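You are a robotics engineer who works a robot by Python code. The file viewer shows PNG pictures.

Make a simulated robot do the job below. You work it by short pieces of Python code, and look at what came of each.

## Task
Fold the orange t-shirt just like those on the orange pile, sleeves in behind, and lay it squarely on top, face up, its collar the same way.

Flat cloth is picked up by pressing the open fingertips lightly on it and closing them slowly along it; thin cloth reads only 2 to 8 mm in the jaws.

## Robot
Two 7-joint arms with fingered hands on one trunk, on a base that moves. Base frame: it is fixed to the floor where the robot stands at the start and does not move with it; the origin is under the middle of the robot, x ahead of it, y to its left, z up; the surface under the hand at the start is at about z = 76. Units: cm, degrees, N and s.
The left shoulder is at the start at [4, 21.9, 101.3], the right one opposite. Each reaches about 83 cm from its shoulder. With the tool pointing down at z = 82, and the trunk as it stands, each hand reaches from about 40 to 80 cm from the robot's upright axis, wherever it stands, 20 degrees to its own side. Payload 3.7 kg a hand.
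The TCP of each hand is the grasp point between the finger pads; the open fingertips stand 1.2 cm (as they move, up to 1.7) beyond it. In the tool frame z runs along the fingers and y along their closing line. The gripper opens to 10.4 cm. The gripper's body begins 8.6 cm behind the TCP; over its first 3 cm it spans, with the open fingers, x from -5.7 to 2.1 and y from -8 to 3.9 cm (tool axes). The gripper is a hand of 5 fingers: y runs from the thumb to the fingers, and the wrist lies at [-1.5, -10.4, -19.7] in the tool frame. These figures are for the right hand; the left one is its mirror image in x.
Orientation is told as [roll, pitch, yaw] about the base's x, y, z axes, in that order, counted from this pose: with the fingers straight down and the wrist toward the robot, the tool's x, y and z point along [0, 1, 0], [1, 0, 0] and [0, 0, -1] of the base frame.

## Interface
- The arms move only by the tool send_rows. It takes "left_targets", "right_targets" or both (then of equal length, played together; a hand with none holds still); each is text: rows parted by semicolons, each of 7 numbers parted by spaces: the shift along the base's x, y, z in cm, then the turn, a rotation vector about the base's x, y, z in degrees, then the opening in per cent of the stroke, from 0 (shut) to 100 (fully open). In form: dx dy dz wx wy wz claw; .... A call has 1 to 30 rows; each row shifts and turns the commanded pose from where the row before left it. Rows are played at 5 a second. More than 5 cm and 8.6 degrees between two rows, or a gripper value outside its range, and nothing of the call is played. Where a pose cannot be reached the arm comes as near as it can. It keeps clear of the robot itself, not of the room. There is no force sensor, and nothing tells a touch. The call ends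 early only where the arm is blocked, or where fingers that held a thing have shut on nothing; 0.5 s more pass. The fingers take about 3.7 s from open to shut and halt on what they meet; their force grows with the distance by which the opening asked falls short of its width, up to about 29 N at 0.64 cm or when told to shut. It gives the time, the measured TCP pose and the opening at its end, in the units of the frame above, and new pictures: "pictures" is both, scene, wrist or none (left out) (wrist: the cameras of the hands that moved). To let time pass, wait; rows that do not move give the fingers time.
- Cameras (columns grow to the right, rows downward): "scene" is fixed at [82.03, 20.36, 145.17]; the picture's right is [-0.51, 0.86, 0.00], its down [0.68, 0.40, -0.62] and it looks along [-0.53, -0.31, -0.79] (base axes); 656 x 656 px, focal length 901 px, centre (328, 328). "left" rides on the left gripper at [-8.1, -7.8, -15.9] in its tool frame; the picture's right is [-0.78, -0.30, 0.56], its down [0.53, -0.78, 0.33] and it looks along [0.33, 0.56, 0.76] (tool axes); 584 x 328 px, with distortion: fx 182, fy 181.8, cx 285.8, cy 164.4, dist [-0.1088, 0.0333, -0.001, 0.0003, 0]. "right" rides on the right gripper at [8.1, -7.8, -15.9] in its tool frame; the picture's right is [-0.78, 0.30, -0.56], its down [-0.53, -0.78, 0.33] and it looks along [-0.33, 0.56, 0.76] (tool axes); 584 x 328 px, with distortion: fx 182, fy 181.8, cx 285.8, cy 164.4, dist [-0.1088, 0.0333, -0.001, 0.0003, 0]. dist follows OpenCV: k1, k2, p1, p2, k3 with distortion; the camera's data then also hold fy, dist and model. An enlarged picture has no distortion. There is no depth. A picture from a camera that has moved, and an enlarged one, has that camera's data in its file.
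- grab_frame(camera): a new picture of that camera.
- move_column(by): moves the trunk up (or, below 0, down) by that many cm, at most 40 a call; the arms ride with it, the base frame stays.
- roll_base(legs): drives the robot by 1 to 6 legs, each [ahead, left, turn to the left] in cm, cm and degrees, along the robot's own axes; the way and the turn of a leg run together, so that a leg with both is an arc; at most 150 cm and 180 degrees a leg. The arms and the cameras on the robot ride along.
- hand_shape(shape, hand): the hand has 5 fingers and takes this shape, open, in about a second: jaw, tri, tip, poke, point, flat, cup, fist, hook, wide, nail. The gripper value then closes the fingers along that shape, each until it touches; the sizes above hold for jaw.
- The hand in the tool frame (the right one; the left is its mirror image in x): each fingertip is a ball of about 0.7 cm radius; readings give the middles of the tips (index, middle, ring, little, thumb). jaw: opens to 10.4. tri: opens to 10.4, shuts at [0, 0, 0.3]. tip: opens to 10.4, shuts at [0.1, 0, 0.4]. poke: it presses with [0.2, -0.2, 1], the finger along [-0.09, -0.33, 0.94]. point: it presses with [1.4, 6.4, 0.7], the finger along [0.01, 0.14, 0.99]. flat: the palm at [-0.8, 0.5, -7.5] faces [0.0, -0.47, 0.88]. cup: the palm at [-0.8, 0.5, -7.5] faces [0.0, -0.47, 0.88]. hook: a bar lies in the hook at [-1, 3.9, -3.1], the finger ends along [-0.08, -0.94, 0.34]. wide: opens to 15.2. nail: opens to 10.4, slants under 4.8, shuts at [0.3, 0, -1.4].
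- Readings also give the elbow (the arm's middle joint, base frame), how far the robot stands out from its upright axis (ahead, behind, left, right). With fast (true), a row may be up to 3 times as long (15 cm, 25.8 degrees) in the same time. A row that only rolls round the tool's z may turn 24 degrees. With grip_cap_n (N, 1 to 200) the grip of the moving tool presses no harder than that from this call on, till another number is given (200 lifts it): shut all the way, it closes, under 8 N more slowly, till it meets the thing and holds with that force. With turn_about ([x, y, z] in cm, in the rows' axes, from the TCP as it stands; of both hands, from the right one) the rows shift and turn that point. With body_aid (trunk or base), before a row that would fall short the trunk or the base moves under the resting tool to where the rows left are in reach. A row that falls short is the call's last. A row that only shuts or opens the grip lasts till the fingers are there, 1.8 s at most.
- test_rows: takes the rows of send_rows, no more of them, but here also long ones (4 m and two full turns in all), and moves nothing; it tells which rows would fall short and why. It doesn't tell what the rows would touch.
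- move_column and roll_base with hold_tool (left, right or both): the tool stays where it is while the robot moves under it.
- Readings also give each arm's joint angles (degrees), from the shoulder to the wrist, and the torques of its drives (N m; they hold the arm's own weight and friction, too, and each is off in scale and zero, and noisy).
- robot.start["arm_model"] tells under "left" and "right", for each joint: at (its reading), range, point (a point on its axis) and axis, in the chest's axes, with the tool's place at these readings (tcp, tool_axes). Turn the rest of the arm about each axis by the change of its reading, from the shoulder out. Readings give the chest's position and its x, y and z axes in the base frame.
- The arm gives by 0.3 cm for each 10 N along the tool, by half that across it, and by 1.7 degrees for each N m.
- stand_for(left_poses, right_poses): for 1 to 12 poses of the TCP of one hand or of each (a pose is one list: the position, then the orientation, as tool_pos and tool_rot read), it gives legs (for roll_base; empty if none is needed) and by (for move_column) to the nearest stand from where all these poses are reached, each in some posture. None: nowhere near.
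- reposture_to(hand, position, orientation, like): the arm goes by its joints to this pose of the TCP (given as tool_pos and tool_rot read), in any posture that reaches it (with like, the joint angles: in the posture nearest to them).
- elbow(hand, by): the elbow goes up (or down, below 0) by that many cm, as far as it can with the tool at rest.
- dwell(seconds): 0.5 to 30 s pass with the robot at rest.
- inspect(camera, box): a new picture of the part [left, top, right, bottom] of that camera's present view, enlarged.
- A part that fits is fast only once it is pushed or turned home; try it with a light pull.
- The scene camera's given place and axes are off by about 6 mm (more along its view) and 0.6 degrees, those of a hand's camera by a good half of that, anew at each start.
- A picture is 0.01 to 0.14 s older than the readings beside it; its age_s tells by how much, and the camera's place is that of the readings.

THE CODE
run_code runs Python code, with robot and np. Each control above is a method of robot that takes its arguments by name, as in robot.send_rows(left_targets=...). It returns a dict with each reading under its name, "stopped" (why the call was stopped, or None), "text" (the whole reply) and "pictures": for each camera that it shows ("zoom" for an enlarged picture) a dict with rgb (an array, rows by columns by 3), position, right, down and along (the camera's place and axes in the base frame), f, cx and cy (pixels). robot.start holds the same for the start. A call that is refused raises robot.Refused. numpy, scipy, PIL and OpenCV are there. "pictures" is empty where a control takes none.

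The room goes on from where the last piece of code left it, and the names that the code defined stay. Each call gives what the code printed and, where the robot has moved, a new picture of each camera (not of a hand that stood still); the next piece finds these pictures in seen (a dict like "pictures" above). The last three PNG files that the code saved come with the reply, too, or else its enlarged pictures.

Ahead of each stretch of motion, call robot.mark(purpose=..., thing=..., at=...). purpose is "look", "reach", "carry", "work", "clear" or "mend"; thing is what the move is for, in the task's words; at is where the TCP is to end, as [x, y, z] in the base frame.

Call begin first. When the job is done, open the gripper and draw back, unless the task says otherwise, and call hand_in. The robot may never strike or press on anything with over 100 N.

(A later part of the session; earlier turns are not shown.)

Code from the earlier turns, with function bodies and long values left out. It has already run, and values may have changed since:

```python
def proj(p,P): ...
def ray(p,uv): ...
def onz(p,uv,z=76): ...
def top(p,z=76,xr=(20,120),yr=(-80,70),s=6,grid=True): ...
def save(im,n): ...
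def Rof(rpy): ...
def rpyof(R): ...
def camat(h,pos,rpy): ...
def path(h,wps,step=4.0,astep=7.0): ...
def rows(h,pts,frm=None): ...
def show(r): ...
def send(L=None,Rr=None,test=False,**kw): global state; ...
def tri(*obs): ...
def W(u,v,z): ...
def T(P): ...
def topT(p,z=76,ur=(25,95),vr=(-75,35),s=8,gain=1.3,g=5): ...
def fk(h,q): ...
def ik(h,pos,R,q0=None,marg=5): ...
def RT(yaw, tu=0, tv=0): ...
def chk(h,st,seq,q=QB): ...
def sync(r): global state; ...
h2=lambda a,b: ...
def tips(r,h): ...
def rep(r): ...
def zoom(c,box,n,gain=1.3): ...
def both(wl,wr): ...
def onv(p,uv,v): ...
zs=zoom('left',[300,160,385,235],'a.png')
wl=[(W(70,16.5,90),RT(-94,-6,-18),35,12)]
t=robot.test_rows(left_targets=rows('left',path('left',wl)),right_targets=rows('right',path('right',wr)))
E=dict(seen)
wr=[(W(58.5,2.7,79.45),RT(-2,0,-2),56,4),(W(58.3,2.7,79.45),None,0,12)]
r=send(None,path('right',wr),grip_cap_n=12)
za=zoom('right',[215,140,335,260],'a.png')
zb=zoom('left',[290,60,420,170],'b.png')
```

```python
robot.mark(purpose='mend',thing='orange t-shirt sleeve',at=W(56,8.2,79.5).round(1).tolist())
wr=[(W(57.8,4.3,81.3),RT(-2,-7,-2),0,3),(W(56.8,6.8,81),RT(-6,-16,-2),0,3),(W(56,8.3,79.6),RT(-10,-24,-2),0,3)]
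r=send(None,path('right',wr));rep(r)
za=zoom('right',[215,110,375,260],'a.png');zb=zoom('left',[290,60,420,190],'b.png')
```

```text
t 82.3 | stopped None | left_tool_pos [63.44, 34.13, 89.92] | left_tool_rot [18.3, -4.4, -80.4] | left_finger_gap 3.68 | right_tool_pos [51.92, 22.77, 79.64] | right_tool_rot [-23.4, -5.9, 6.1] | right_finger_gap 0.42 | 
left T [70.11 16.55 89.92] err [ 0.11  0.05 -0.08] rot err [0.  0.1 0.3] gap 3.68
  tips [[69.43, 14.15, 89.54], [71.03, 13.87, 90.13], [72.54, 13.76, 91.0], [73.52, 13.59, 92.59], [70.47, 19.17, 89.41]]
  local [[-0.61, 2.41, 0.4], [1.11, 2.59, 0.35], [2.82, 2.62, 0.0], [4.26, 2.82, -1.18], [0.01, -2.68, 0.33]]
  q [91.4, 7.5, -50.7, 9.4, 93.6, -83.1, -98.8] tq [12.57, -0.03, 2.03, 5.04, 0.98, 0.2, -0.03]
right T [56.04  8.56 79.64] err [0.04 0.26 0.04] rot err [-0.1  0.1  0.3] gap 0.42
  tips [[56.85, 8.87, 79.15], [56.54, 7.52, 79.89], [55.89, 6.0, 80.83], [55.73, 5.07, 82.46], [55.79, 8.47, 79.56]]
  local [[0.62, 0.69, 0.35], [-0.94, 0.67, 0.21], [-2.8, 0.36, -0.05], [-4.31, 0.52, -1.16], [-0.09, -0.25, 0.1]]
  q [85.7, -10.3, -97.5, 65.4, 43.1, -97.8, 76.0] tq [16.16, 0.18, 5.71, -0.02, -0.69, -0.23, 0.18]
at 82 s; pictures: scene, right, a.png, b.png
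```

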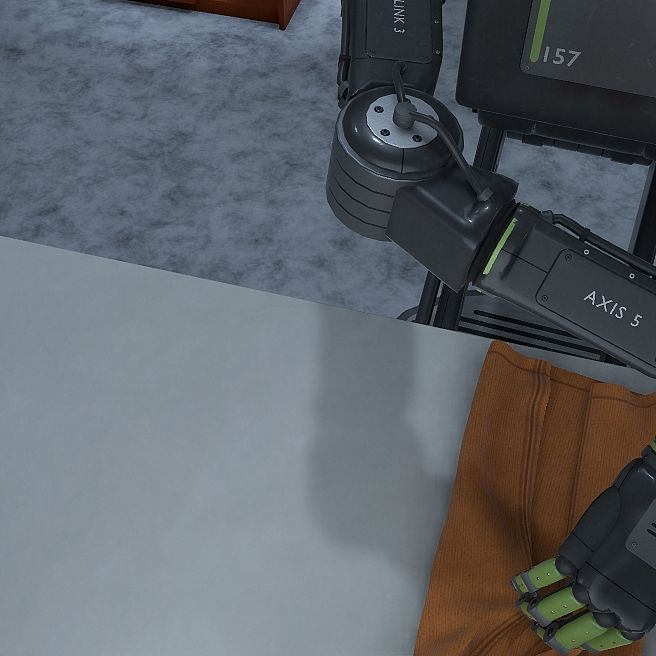

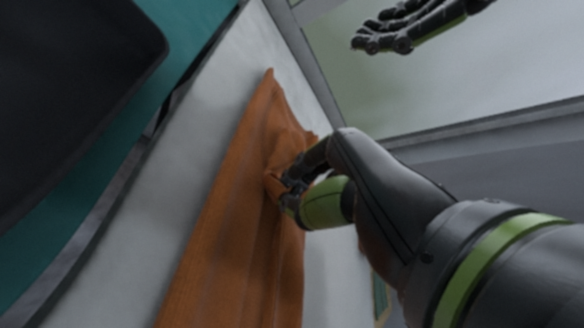

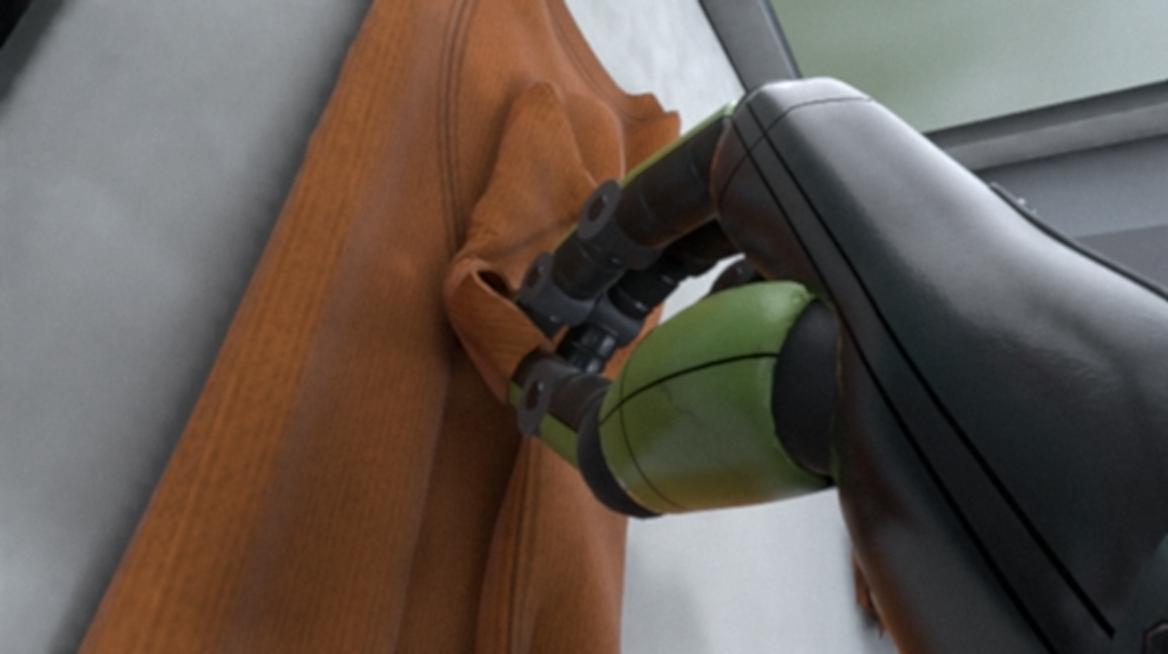

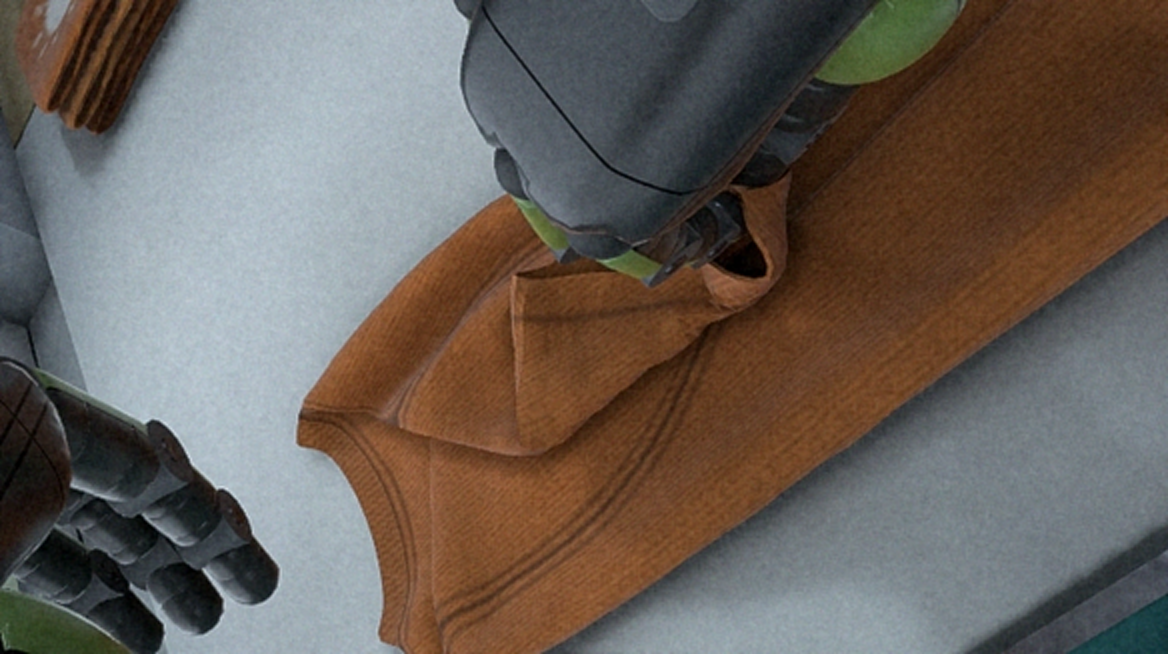

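```python
F=robot.grab_frame(camera='left')['pictures']['left']
save(topT(F,z=77.3,ur=(35,80),vr=(-12,23),s=18),'a.png')
save(topT(seen['scene'],z=77.3,ur=(25,70),vr=(-12,23),s=18),'b.png')
zt=zoom('scene',[400,440,616,656],'c.png')
```

```text
at 82 s; pictures: a.png, b.png, c.png
```

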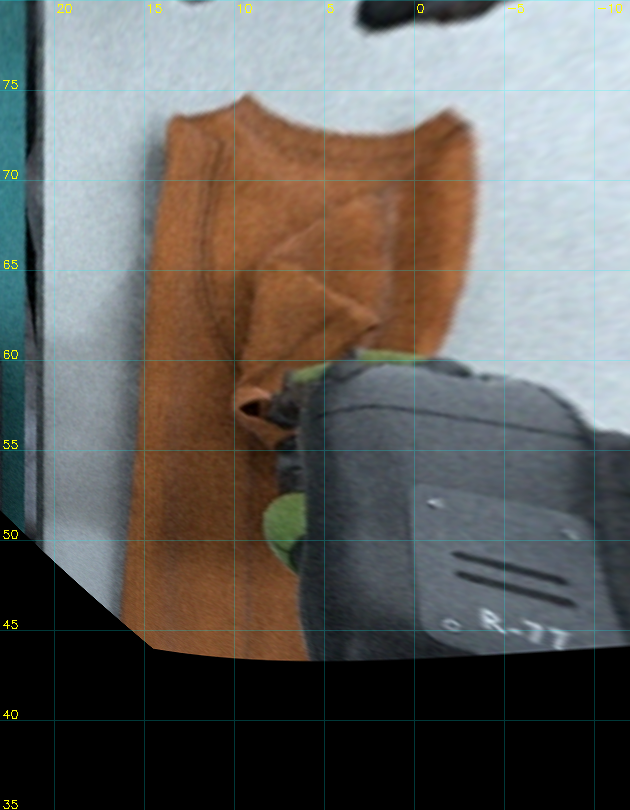

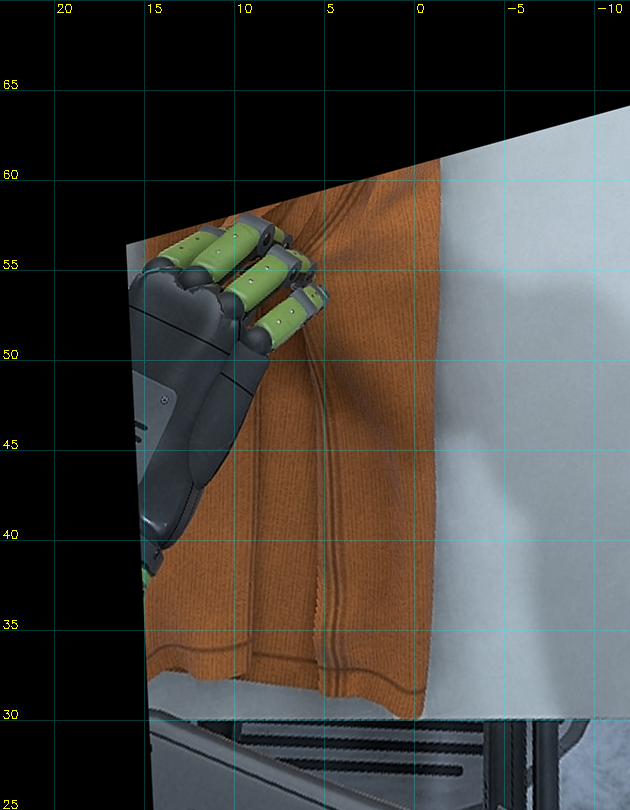

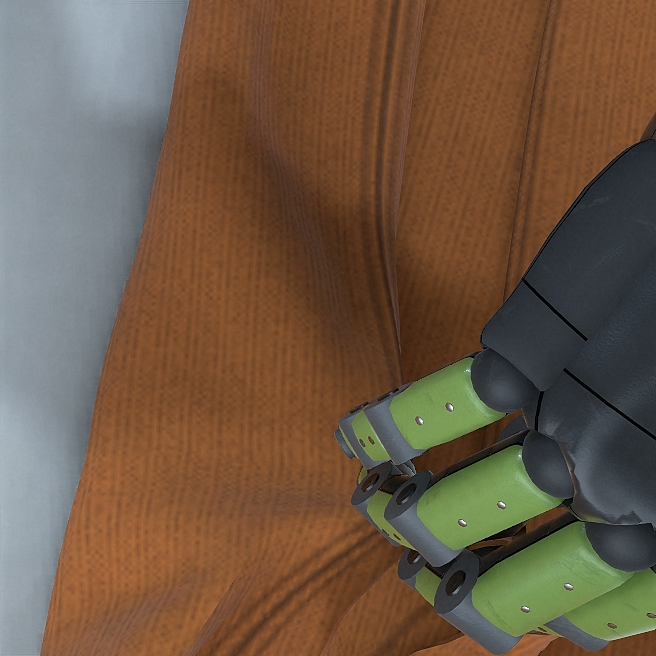

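```python
robot.mark(purpose='mend',thing='orange t-shirt sleeve',at=W(56.6,4.6,79.3).round(1).tolist())
wr=[(W(56.6,4.6,79.3),RT(-8,-16,-2),0,5)]
r=send(None,path('right',wr),pictures='both');rep(r)
save(topT(r['pictures']['scene'],z=77.3,ur=(25,70),vr=(-12,23),s=18),'c.png')
zb=zoom('left',[290,60,420,190],'b.png')
```

```text
t 84.0 | stopped None | left_tool_pos [63.46, 34.05, 89.92] | left_tool_rot [18.3, -4.4, -80.5] | left_finger_gap 3.68 | right_tool_pos [53.43, 19.38, 79.3] | right_tool_rot [-15.6, -4.2, 7.4] | right_finger_gap 0.42 | 
left T [70.11 16.47 89.92] err [ 0.11 -0.03 -0.08] rot err [0.  0.1 0.2] gap 3.68
  tips [[69.42, 14.07, 89.54], [71.02, 13.78, 90.13], [72.53, 13.68, 91.0], [73.52, 13.5, 92.59], [70.48, 19.09, 89.41]]
  local [[-0.61, 2.41, 0.4], [1.11, 2.59, 0.35], [2.82, 2.62, 0.0], [4.26, 2.82, -1.18], [0.01, -2.68, 0.33]]
  q [91.5, 7.4, -50.6, 9.2, 93.5, -83.1, -99.0] tq [12.73, 0.15, 2.04, 4.77, 0.97, 0.19, -0.07]
right T [56.63  4.89 79.3 ] err [0.03 0.29 0.  ] rot err [-0.  -0.   0.1] gap 0.42
  tips [[57.41, 5.29, 78.85], [57.16, 3.85, 79.4], [56.57, 2.19, 80.13], [56.47, 1.04, 81.61], [56.37, 4.81, 79.21]]
  local [[0.62, 0.69, 0.35], [-0.94, 0.67, 0.21], [-2.8, 0.36, -0.05], [-4.31, 0.52, -1.16], [-0.09, -0.25, 0.1]]
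  q [83.7, 1.9, -92.7, 77.7, 41.2, -93.6, 77.1] tq [16.35, 0.31, 6.68, -0.07, -0.68, -0.04, -0.01]
at 84 s; pictures: scene, right, c.png, b.png
```

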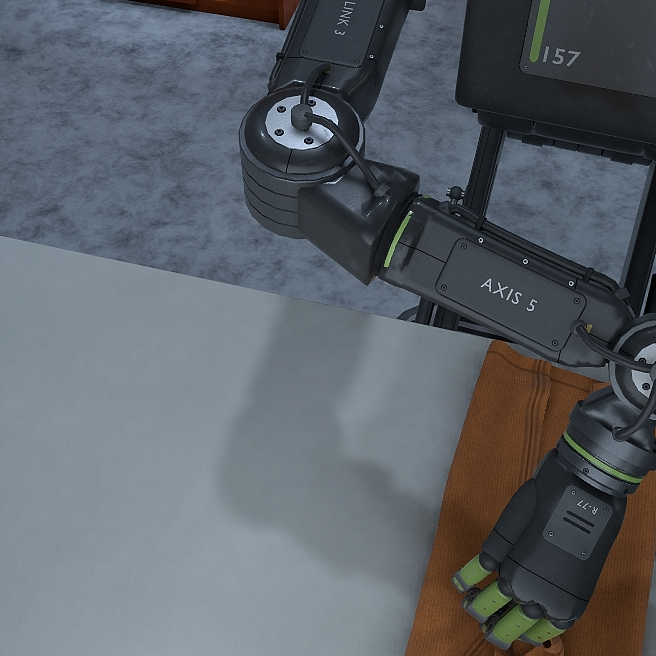

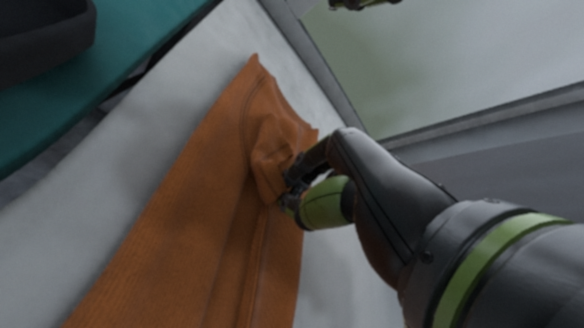

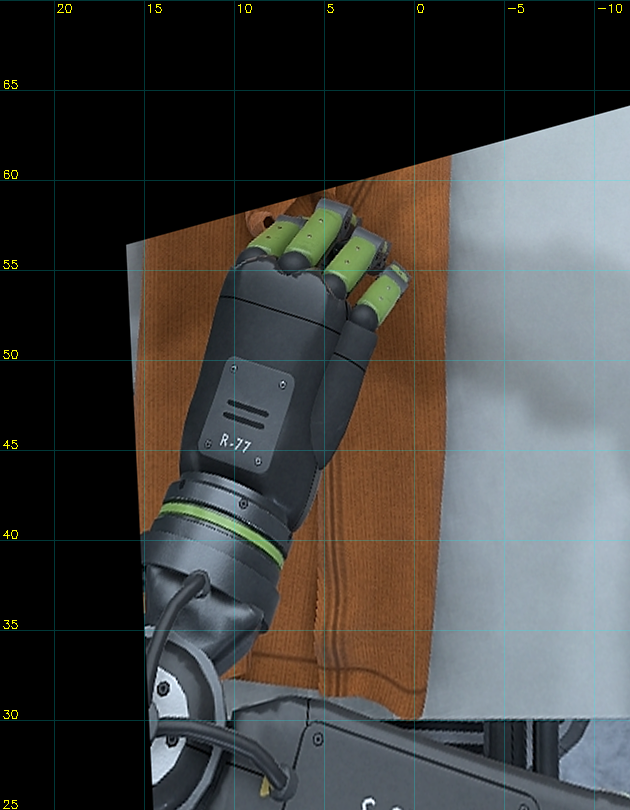

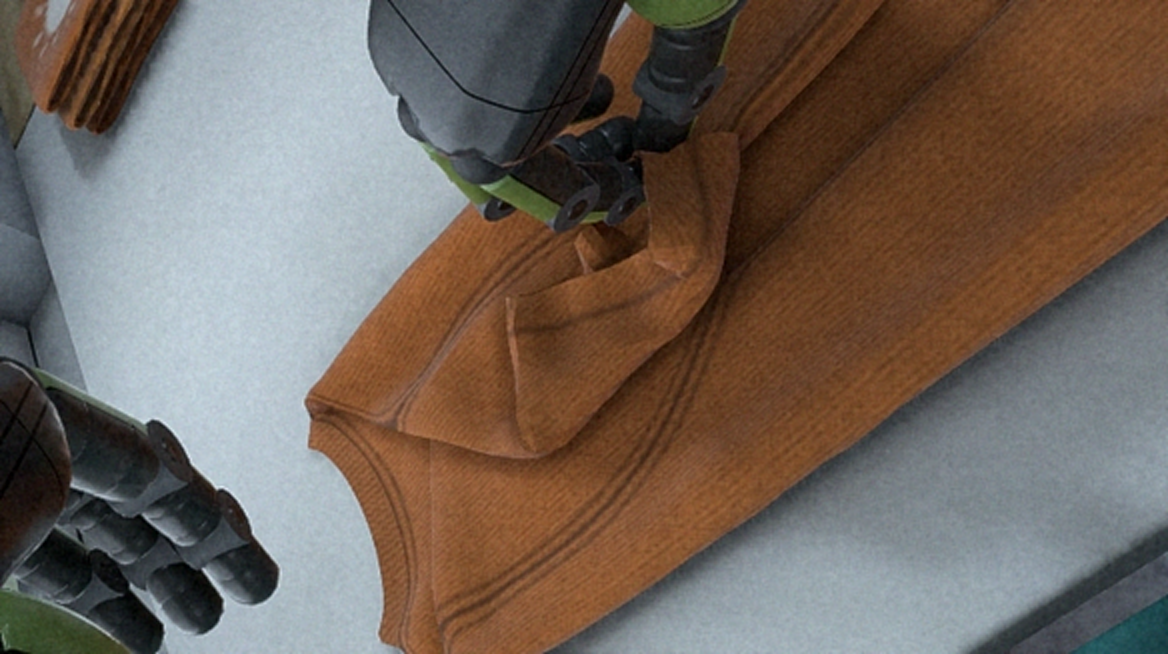

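```python
robot.mark(purpose='mend',thing='orange t-shirt sleeve',at=W(57,2.3,79.2).round(1).tolist())
wr=[(W(57,2.3,79.2),RT(-6,-8,-2),0,4),(W(57,2.3,79.5),None,28,5),(W(60,2.5,85),RT(-2,0,-2),45,4)]
r=send(None,path('right',wr),pictures='both');rep(r)
G=r['pictures']
za=zoom('right',[205,110,345,250],'a.png');zb=zoom('left',[290,60,420,190],'b.png')
save(topT(G['right'],z=77.3,ur=(40,80),vr=(-12,23),s=18),'c.png')
```

```text
t 88.1 | stopped None | left_tool_pos [63.47, 34.03, 89.93] | left_tool_rot [18.3, -4.3, -80.5] | left_finger_gap 3.68 | right_tool_pos [57.32, 18.24, 85.09] | right_tool_rot [0.0, -2.1, 13.3] | right_finger_gap 4.61 | 
left T [70.11 16.44 89.93] err [ 0.11 -0.06 -0.07] rot err [0.1 0.2 0.2] gap 3.68
  tips [[69.43, 14.05, 89.54], [71.03, 13.76, 90.14], [72.54, 13.65, 91.01], [73.52, 13.48, 92.59], [70.48, 19.07, 89.42]]
  local [[-0.61, 2.41, 0.4], [1.11, 2.59, 0.35], [2.82, 2.62, 0.0], [4.26, 2.82, -1.18], [0.01, -2.68, 0.33]]
  q [91.5, 7.4, -50.7, 9.2, 93.6, -83.1, -98.9] tq [12.68, 0.17, 2.08, 4.77, 0.99, 0.2, -0.08]
right T [60.09  2.78 85.09] err [0.09 0.28 0.09] rot err [-0.  -0.1  0.3] gap 4.61
  tips [[63.16, 3.32, 84.82], [62.96, 1.55, 84.82], [63.13, -0.15, 85.23], [63.21, -1.69, 86.44], [56.9, 2.89, 84.59]]
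  local [[0.63, 3.04, 0.38], [-1.15, 2.9, 0.38], [-2.84, 3.13, -0.03], [-4.38, 3.3, -1.23], [0.01, -3.21, 0.38]]
  q [86.1, 14.2, -83.1, 82.0, 49.2, -79.8, 68.4] tq [16.74, 0.77, 7.25, 0.69, -0.65, 0.32, 0.05]
at 88 s; pictures: scene, right, a.png, b.png, c.png
```

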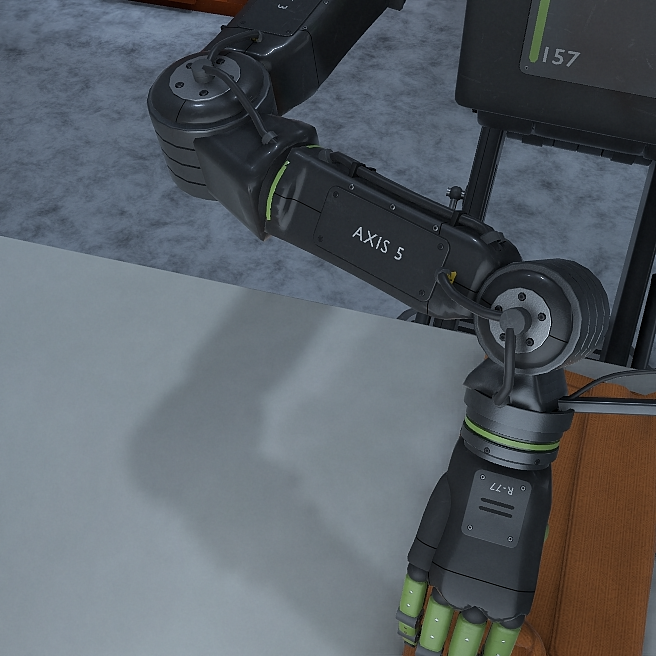

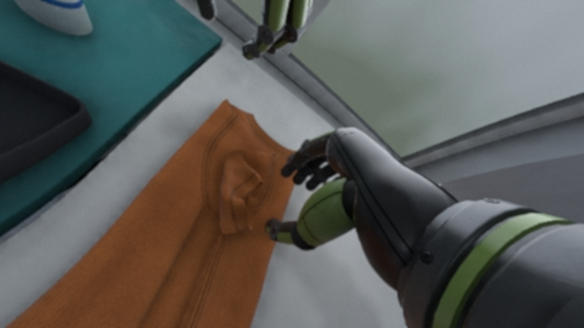

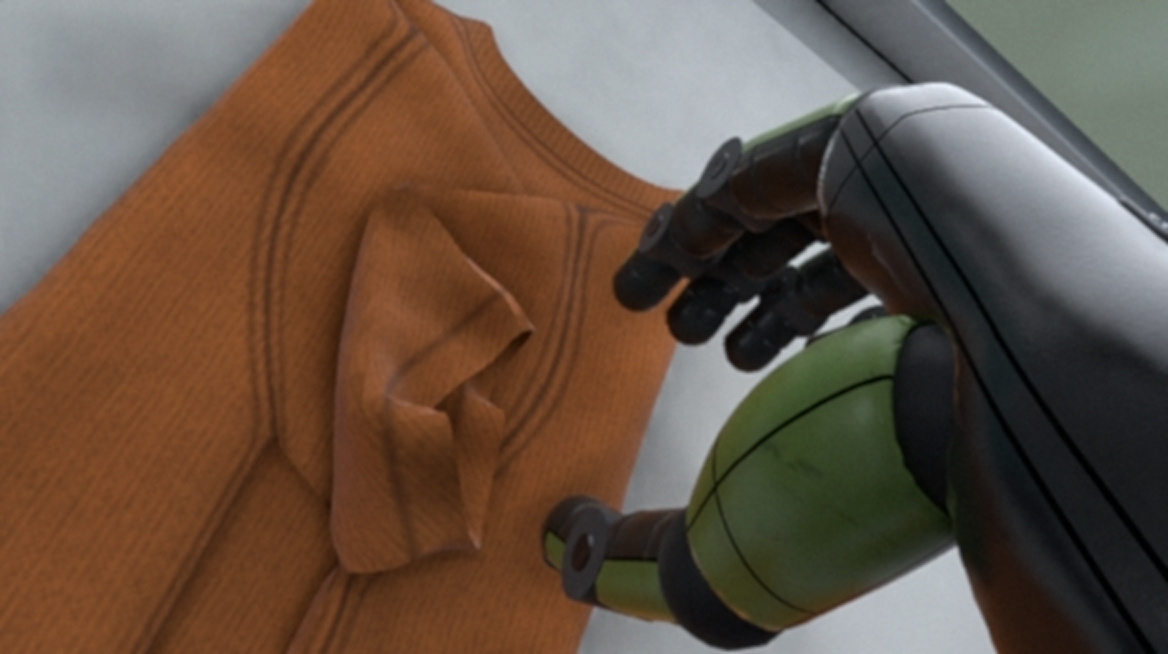

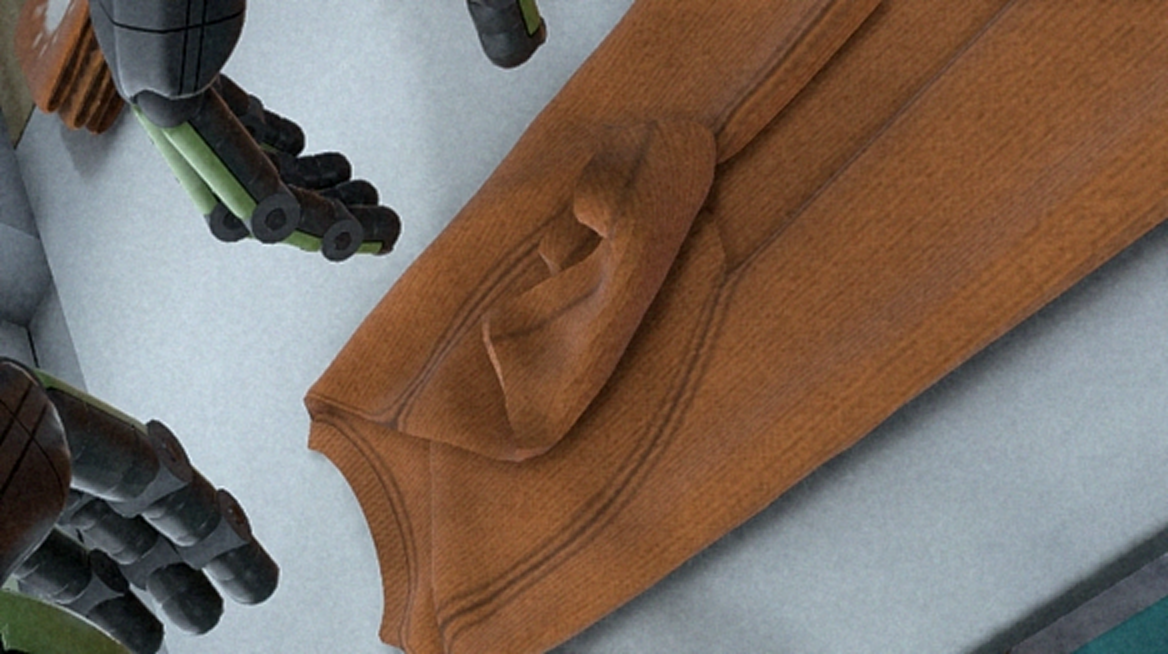

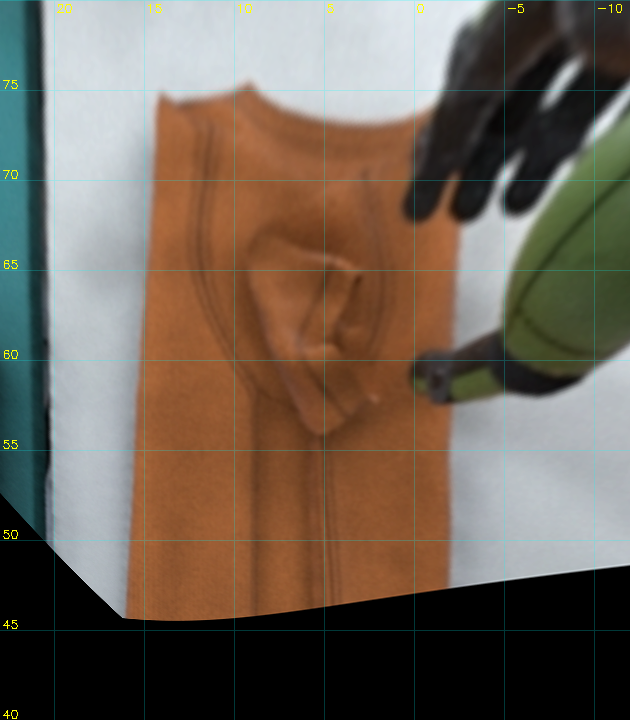

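```python
za2=zoom('right',[225,160,280,215],'a.png');zb2=zoom('left',[325,100,375,145],'b.png')
for n,a,b in [('tip',(532,332),(487,322)),('hemtop',(508,292),(487,338)),('armpit1',(272,440),(725,272)),('pleat',(446,415),(608,235)),('inner',(503,410),(540,250)),('foldtop',(400,187),(522,460)),('seam',(582,208),(400,425)),('corner',(478,547),(600,140))]:
    X,e=tri((za,h2(*a)),(zb,h2(*b)));print(n,T(X).round(1),e, 'right-ray at z', T(onz(za,h2(*a),X[2])).round(1))
```

```text
tip [63.9  3.3 78.2] [0.29, 0.29] right-ray at z [64.2  3.1 78.2]
hemtop [64.   4.9 79.4] [0.32, 0.32] right-ray at z [64.3  4.8 79.4]
armpit1 [58.   8.6 77.1] [0.14, 0.14] right-ray at z [58.1  8.5 77.1]
pleat [59.5  5.3 79. ] [0.67, 0.67] right-ray at z [60.2  4.9 79. ]
inner [60.9  3.4 78.7] [0.3, 0.3] right-ray at z [61.2  3.2 78.7]
foldtop [65.8  9.1 78.6] [0.23, 0.23] right-ray at z [66.1  9.  78.6]
seam [69.   3.4 78.4] [0.41, 0.41] right-ray at z [69.5  3.1 78.4]
corner [57.2  2.7 78.9] [0.14, 0.14] right-ray at z [57.3  2.6 78.9]
at 88 s; pictures: a.png, b.png
```

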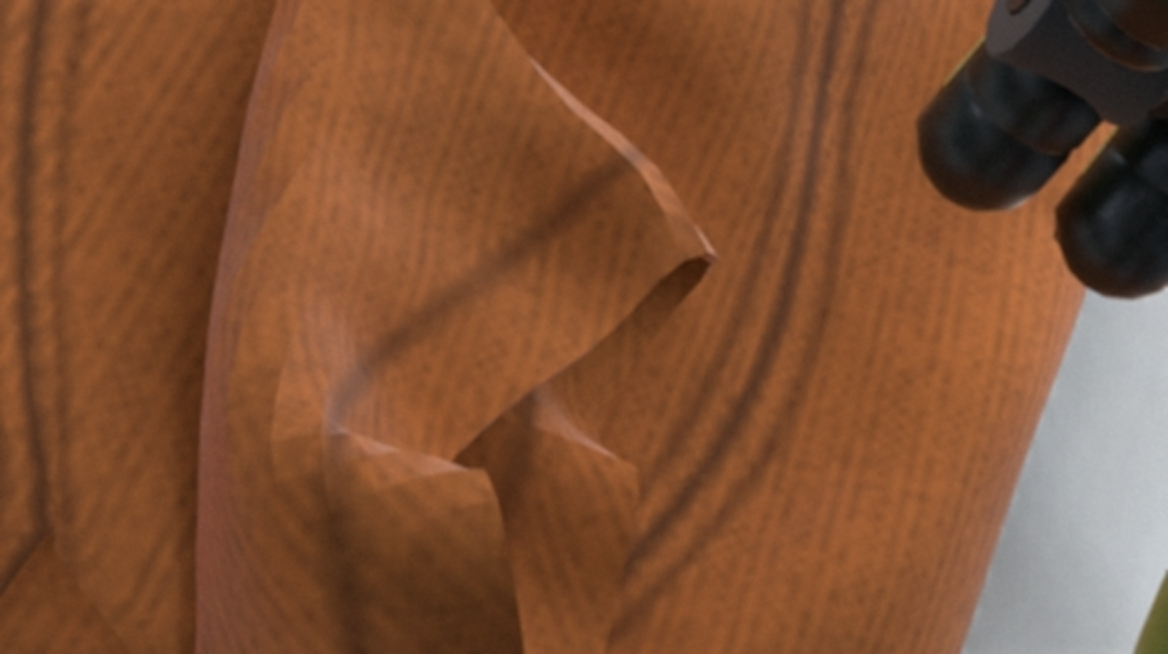

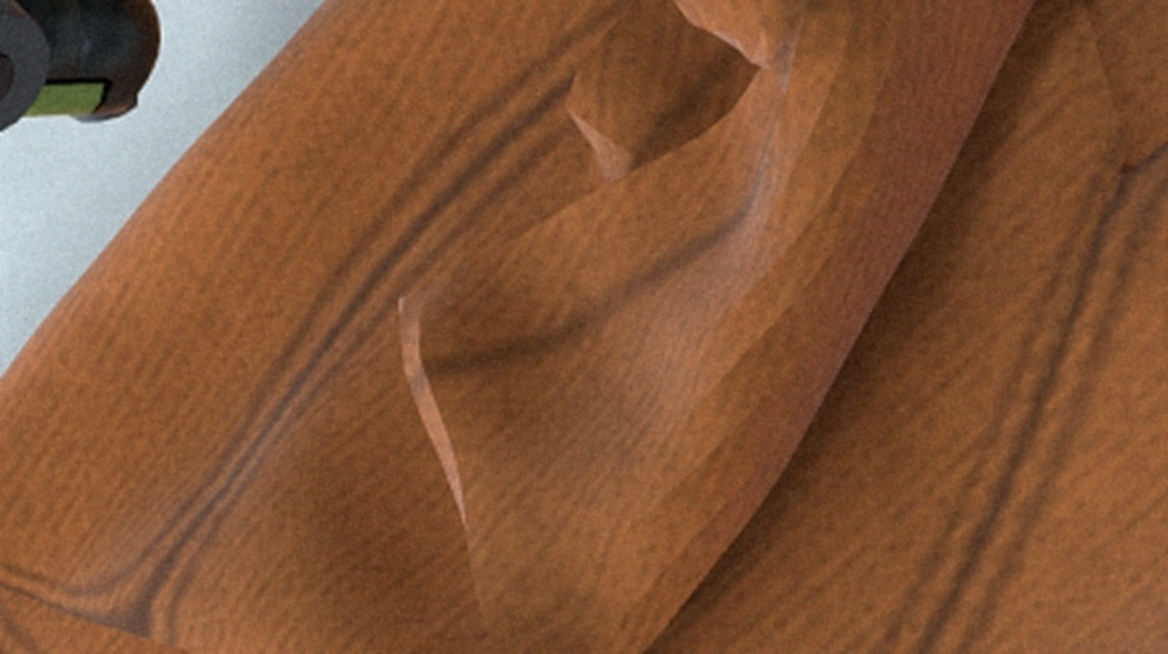

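```python
robot.mark(purpose='mend',thing='orange t-shirt sleeve tip',at=W(63.9,4.0,79.2).round(1).tolist())
wr=[(W(63.8,3.9,81.3),RT(-4,-10,-4),24,5),(W(63.8,3.9,79.2),None,24,3),(W(63.9,3.9,79.2),None,0,7),(None,None,0,1)]
r=send(None,path('right',wr));rep(r)
if r['right_finger_gap']>0.1:
    r=send(None,path('right',[(W(63.7,4.8,81.8),None,0,3)]));rep(r)
za=zoom('right',[215,120,345,250],'a.png');zb=zoom('left',[290,60,420,190],'b.png')
```

```text
t 93.0 | stopped None | left_tool_pos [63.47, 34.06, 89.93] | left_tool_rot [18.3, -4.4, -80.5] | left_finger_gap 3.68 | right_tool_pos [60.66, 20.59, 79.22] | right_tool_rot [-9.8, -4.9, 11.2] | right_finger_gap 0.72 | 
left T [70.12 16.47 89.93] err [ 0.12 -0.03 -0.07] rot err [0.  0.1 0.2] gap 3.68
  tips [[69.44, 14.08, 89.55], [71.03, 13.79, 90.14], [72.54, 13.68, 91.01], [73.53, 13.51, 92.6], [70.49, 19.1, 89.42]]
  local [[-0.61, 2.41, 0.4], [1.11, 2.59, 0.35], [2.82, 2.62, 0.0], [4.26, 2.82, -1.18], [0.01, -2.68, 0.33]]
  q [91.5, 7.4, -50.7, 9.2, 93.6, -83.1, -98.9] tq [12.65, 0.24, 2.03, 4.79, 0.97, 0.2, -0.06]
right T [63.92  4.19 79.22] err [0.02 0.29 0.02] rot err [-0.1 -0.2  0.1] gap 0.72
  tips [[64.94, 4.8, 78.84], [64.56, 2.98, 79.26], [64.22, 1.45, 79.71], [64.28, 0.19, 81.19], [63.74, 4.19, 79.2]]
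  local [[0.75, 0.94, 0.34], [-1.14, 0.72, 0.22], [-2.75, 0.52, 0.02], [-4.23, 0.79, -1.21], [-0.01, -0.18, 0.01]]
  q [82.8, 2.1, -89.6, 63.6, 41.1, -77.3, 66.4] tq [18.28, -0.39, 5.96, 0.7, -0.74, 0.14, 0.1]
t 94.0 | stopped None | left_tool_pos [63.46, 34.07, 89.93] | left_tool_rot [18.3, -4.4, -80.5] | left_finger_gap 3.68 | right_tool_pos [60.3, 21.38, 81.82] | right_tool_rot [-9.8, -4.9, 11.2] | right_finger_gap 0.67 | 
left T [70.12 16.48 89.93] err [ 0.12 -0.02 -0.07] rot err [0.  0.1 0.2] gap 3.68
  tips [[69.43, 14.09, 89.55], [71.03, 13.8, 90.14], [72.54, 13.7, 91.01], [73.52, 13.52, 92.6], [70.48, 19.11, 89.42]]
  local [[-0.61, 2.41, 0.4], [1.11, 2.59, 0.35], [2.82, 2.62, 0.0], [4.26, 2.82, -1.18], [0.01, -2.68, 0.33]]
  q [91.5, 7.4, -50.6, 9.2, 93.5, -83.1, -99.0] tq [12.5, 0.48, 2.04, 5.02, 0.99, 0.2, -0.06]
right T [63.78  5.04 81.82] err [0.08 0.24 0.02] rot err [-0.1 -0.2  0.1] gap 0.67
  tips [[64.8, 5.66, 81.44], [64.21, 3.85, 81.85], [64.08, 2.21, 82.35], [64.0, 0.99, 83.83], [63.6, 5.05, 81.8]]
  local [[0.75, 0.94, 0.34], [-1.14, 0.51, 0.21], [-2.85, 0.53, 0.0], [-4.31, 0.66, -1.25], [-0.01, -0.18, 0.01]]
  q [85.6, 1.0, -89.2, 63.5, 43.4, -79.2, 65.8] tq [17.46, -0.4, 6.39, -0.04, -0.71, 0.24, -0.01]
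at 94 s; pictures: scene, right, a.png, b.png
```

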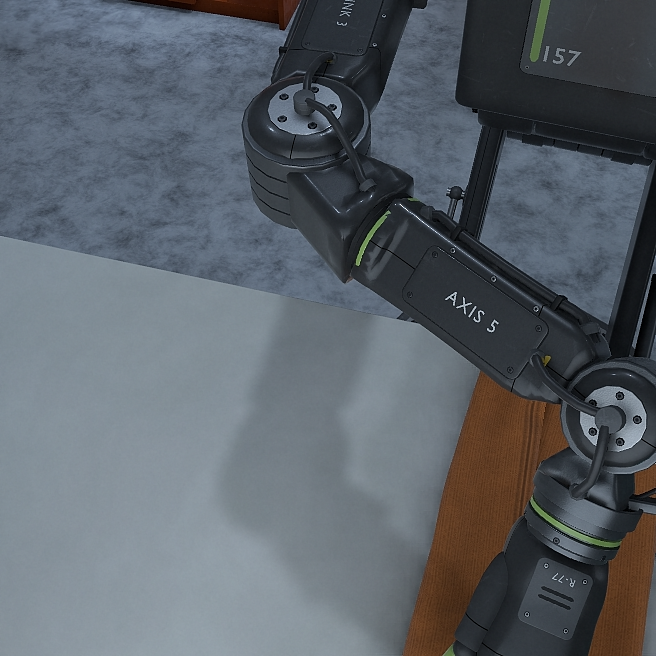

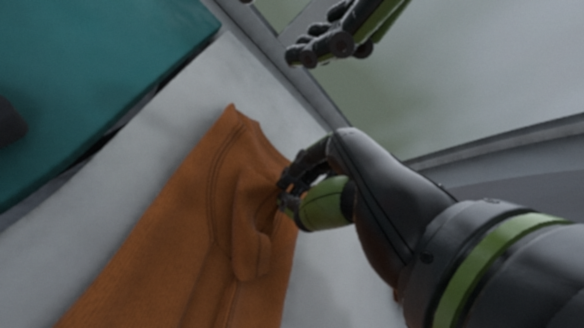

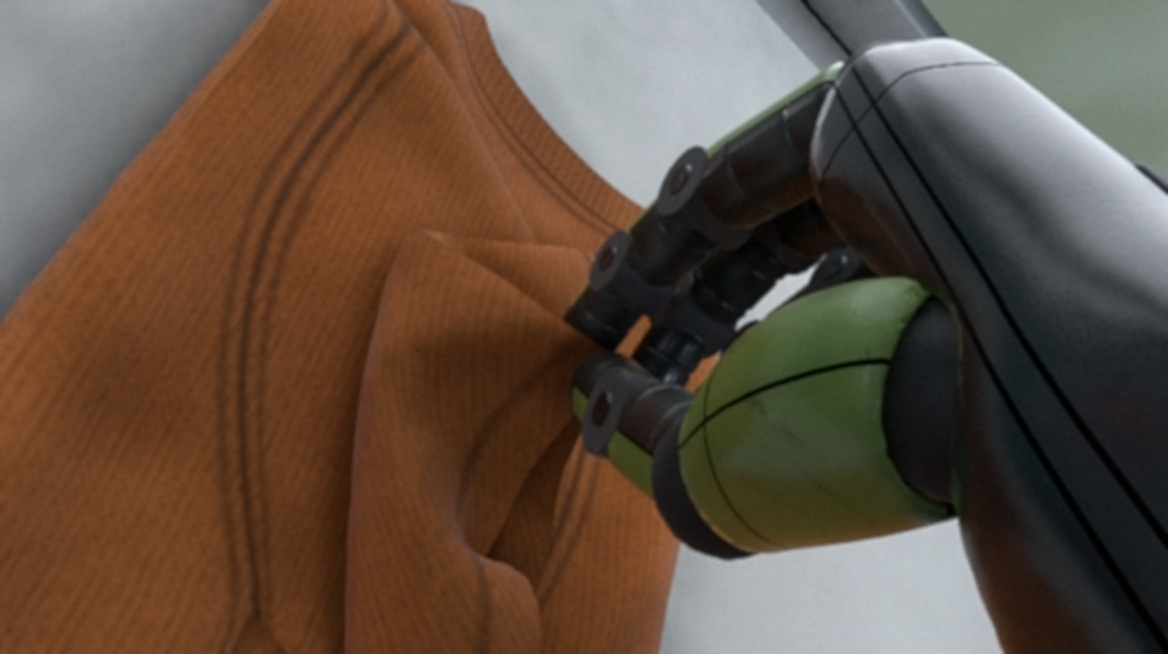

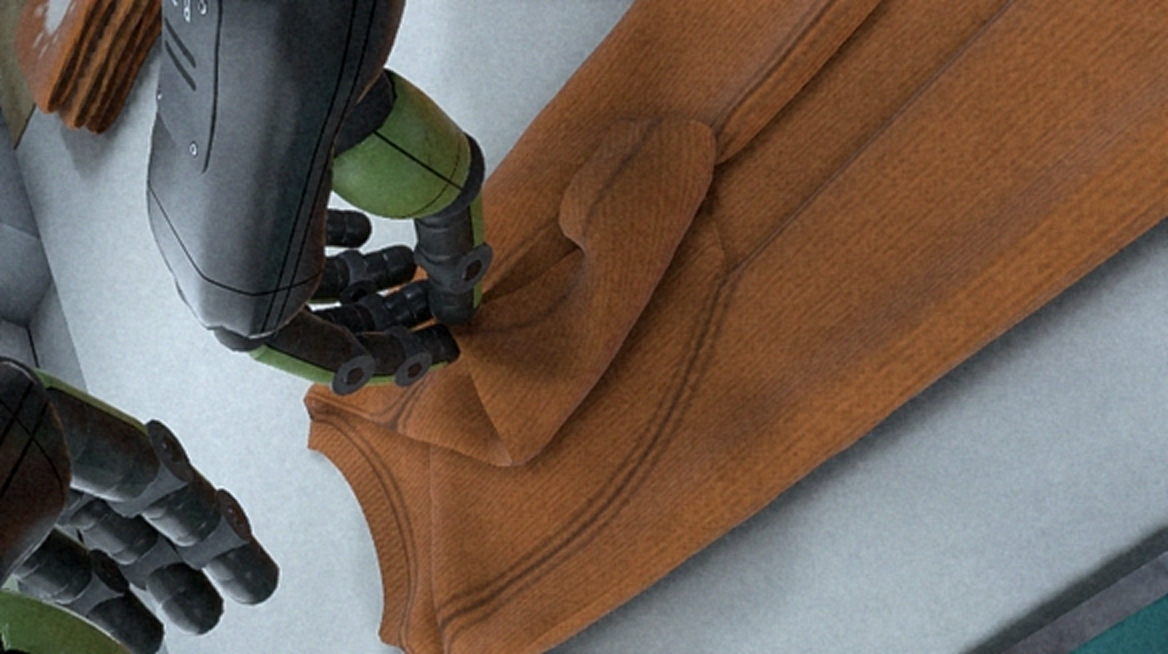

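```python
robot.mark(purpose='mend',thing='orange t-shirt sleeve tip',at=W(62.6,12.2,79.7).round(1).tolist())
wr=[(W(63.4,7.8,82.8),RT(-4,-12,-4),0,3),(W(62.9,10.7,81.7),RT(-4,-14,-4),0,3),(W(62.6,12.2,79.8),RT(-4,-16,-4),0,3)]
wl=[(W(70,19,92),RT(-94,-14,-19),35,5)]
t=robot.test_rows(left_targets=rows('left',path('left',wl)+path('left',wl)[-1:]*4),right_targets=rows('right',path('right',wr)));print(t['text'])
if 'every row' in t['text']:
    r=send(*both(wl,wr),pictures='both');rep(r)
    za=zoom('right',[215,120,345,270],'a.png');zb=zoom('left',[270,70,420,220],'b.png')
```

```text
left hand would fall short: row 2, 4 (row 2: the arm is stretched; short by 0.7 cm and 2.0 degrees; no clear posture reaches the last pose from here; it does with the base 10.0 cm ahead and 0.0 to the left; it does with the tool turned by [22.0, -17.0, 12.0] degrees about the base axes; with body_aid the robot looks for a place from which the rows are in reach)
left fingertips at the last pose, as now bent (base frame): [[62.5, 34.0, 91.8], [64.1, 34.2, 92.4], [65.5, 34.6, 93.3], [66.5, 34.8, 95.0], [62.5, 39.1, 91.0]]
right fingertips at the last pose, as now bent (base frame): [[58.2, 29.0, 79.5], [58.0, 27.2, 80.0], [58.2, 25.6, 80.6], [58.5, 24.6, 82.2], [57.1, 28.2, 79.8]]
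at 94 s; pictures: scene
```

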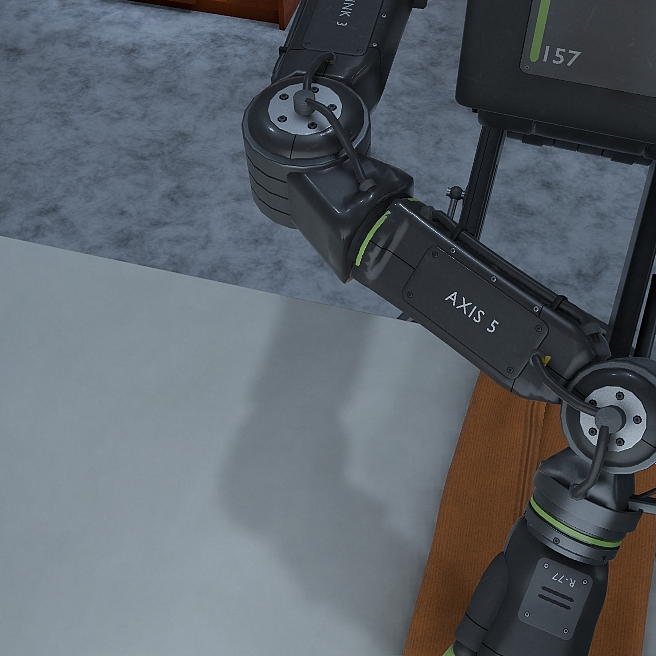

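```python
wl=[(W(70,19,92.5),RT(-94,-6,-26),35,4),(None,None,35,5)]
t=robot.test_rows(left_targets=rows('left',path('left',wl)),right_targets=rows('right',path('right',wr)));print(t['text'])
if 'every row' in t['text']:
    r=send(*both(wl,wr),pictures='both');rep(r)
    za=zoom('right',[215,120,345,270],'a.png');zb=zoom('left',[270,70,420,220],'b.png')
```

```text
every row is in reach
left fingertips at the last pose, as now bent (base frame): [[62.7, 34.1, 91.9], [64.2, 34.3, 92.6], [65.5, 34.5, 93.7], [66.3, 34.6, 95.5], [62.4, 39.2, 91.9]]
right fingertips at the last pose, as now bent (base frame): [[58.2, 29.0, 79.5], [58.0, 27.2, 80.0], [58.2, 25.6, 80.6], [58.5, 24.6, 82.2], [57.1, 28.2, 79.8]]
t 96.9 | stopped None | left_tool_pos [62.61, 36.67, 92.37] | left_tool_rot [26.3, -3.9, -81.1] | left_finger_gap 3.68 | right_tool_pos [57.29, 28.19, 79.86] | right_tool_rot [-15.5, -5.1, 11.2] | right_finger_gap 0.67 | 
left T [69.97 19.22 92.37] err [-0.03  0.22 -0.13] rot err [-0.3  0.1  0.1] gap 3.68
  tips [[69.34, 16.82, 91.91], [70.84, 16.54, 92.72], [72.21, 16.43, 93.79], [72.97, 16.27, 95.5], [70.4, 21.84, 91.9]]
  local [[-0.61, 2.41, 0.4], [1.11, 2.59, 0.35], [2.82, 2.62, 0.0], [4.26, 2.82, -1.18], [0.01, -2.68, 0.33]]
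  q [84.2, 21.6, -50.2, 39.4, 94.1, -78.8, -89.4] tq [11.89, 0.61, 4.81, 4.35, 0.92, 0.43, -0.09]
right T [62.63 12.4  79.86] err [0.03 0.2  0.06] rot err [0.2 0.  0.1] gap 0.67
  tips [[63.66, 12.97, 79.42], [63.06, 11.22, 80.01], [62.91, 9.63, 80.67], [62.83, 8.56, 82.27], [62.45, 12.4, 79.84]]
  local [[0.75, 0.94, 0.34], [-1.14, 0.51, 0.21], [-2.85, 0.53, 0.0], [-4.31, 0.66, -1.25], [-0.01, -0.18, 0.01]]
  q [83.8, -16.9, -91.2, 43.6, 40.9, -80.1, 63.4] tq [17.47, -0.66, 4.6, -0.46, -0.78, 0.14, 0.03]
at 97 s; pictures: scene, right, left, a.png, b.png
```

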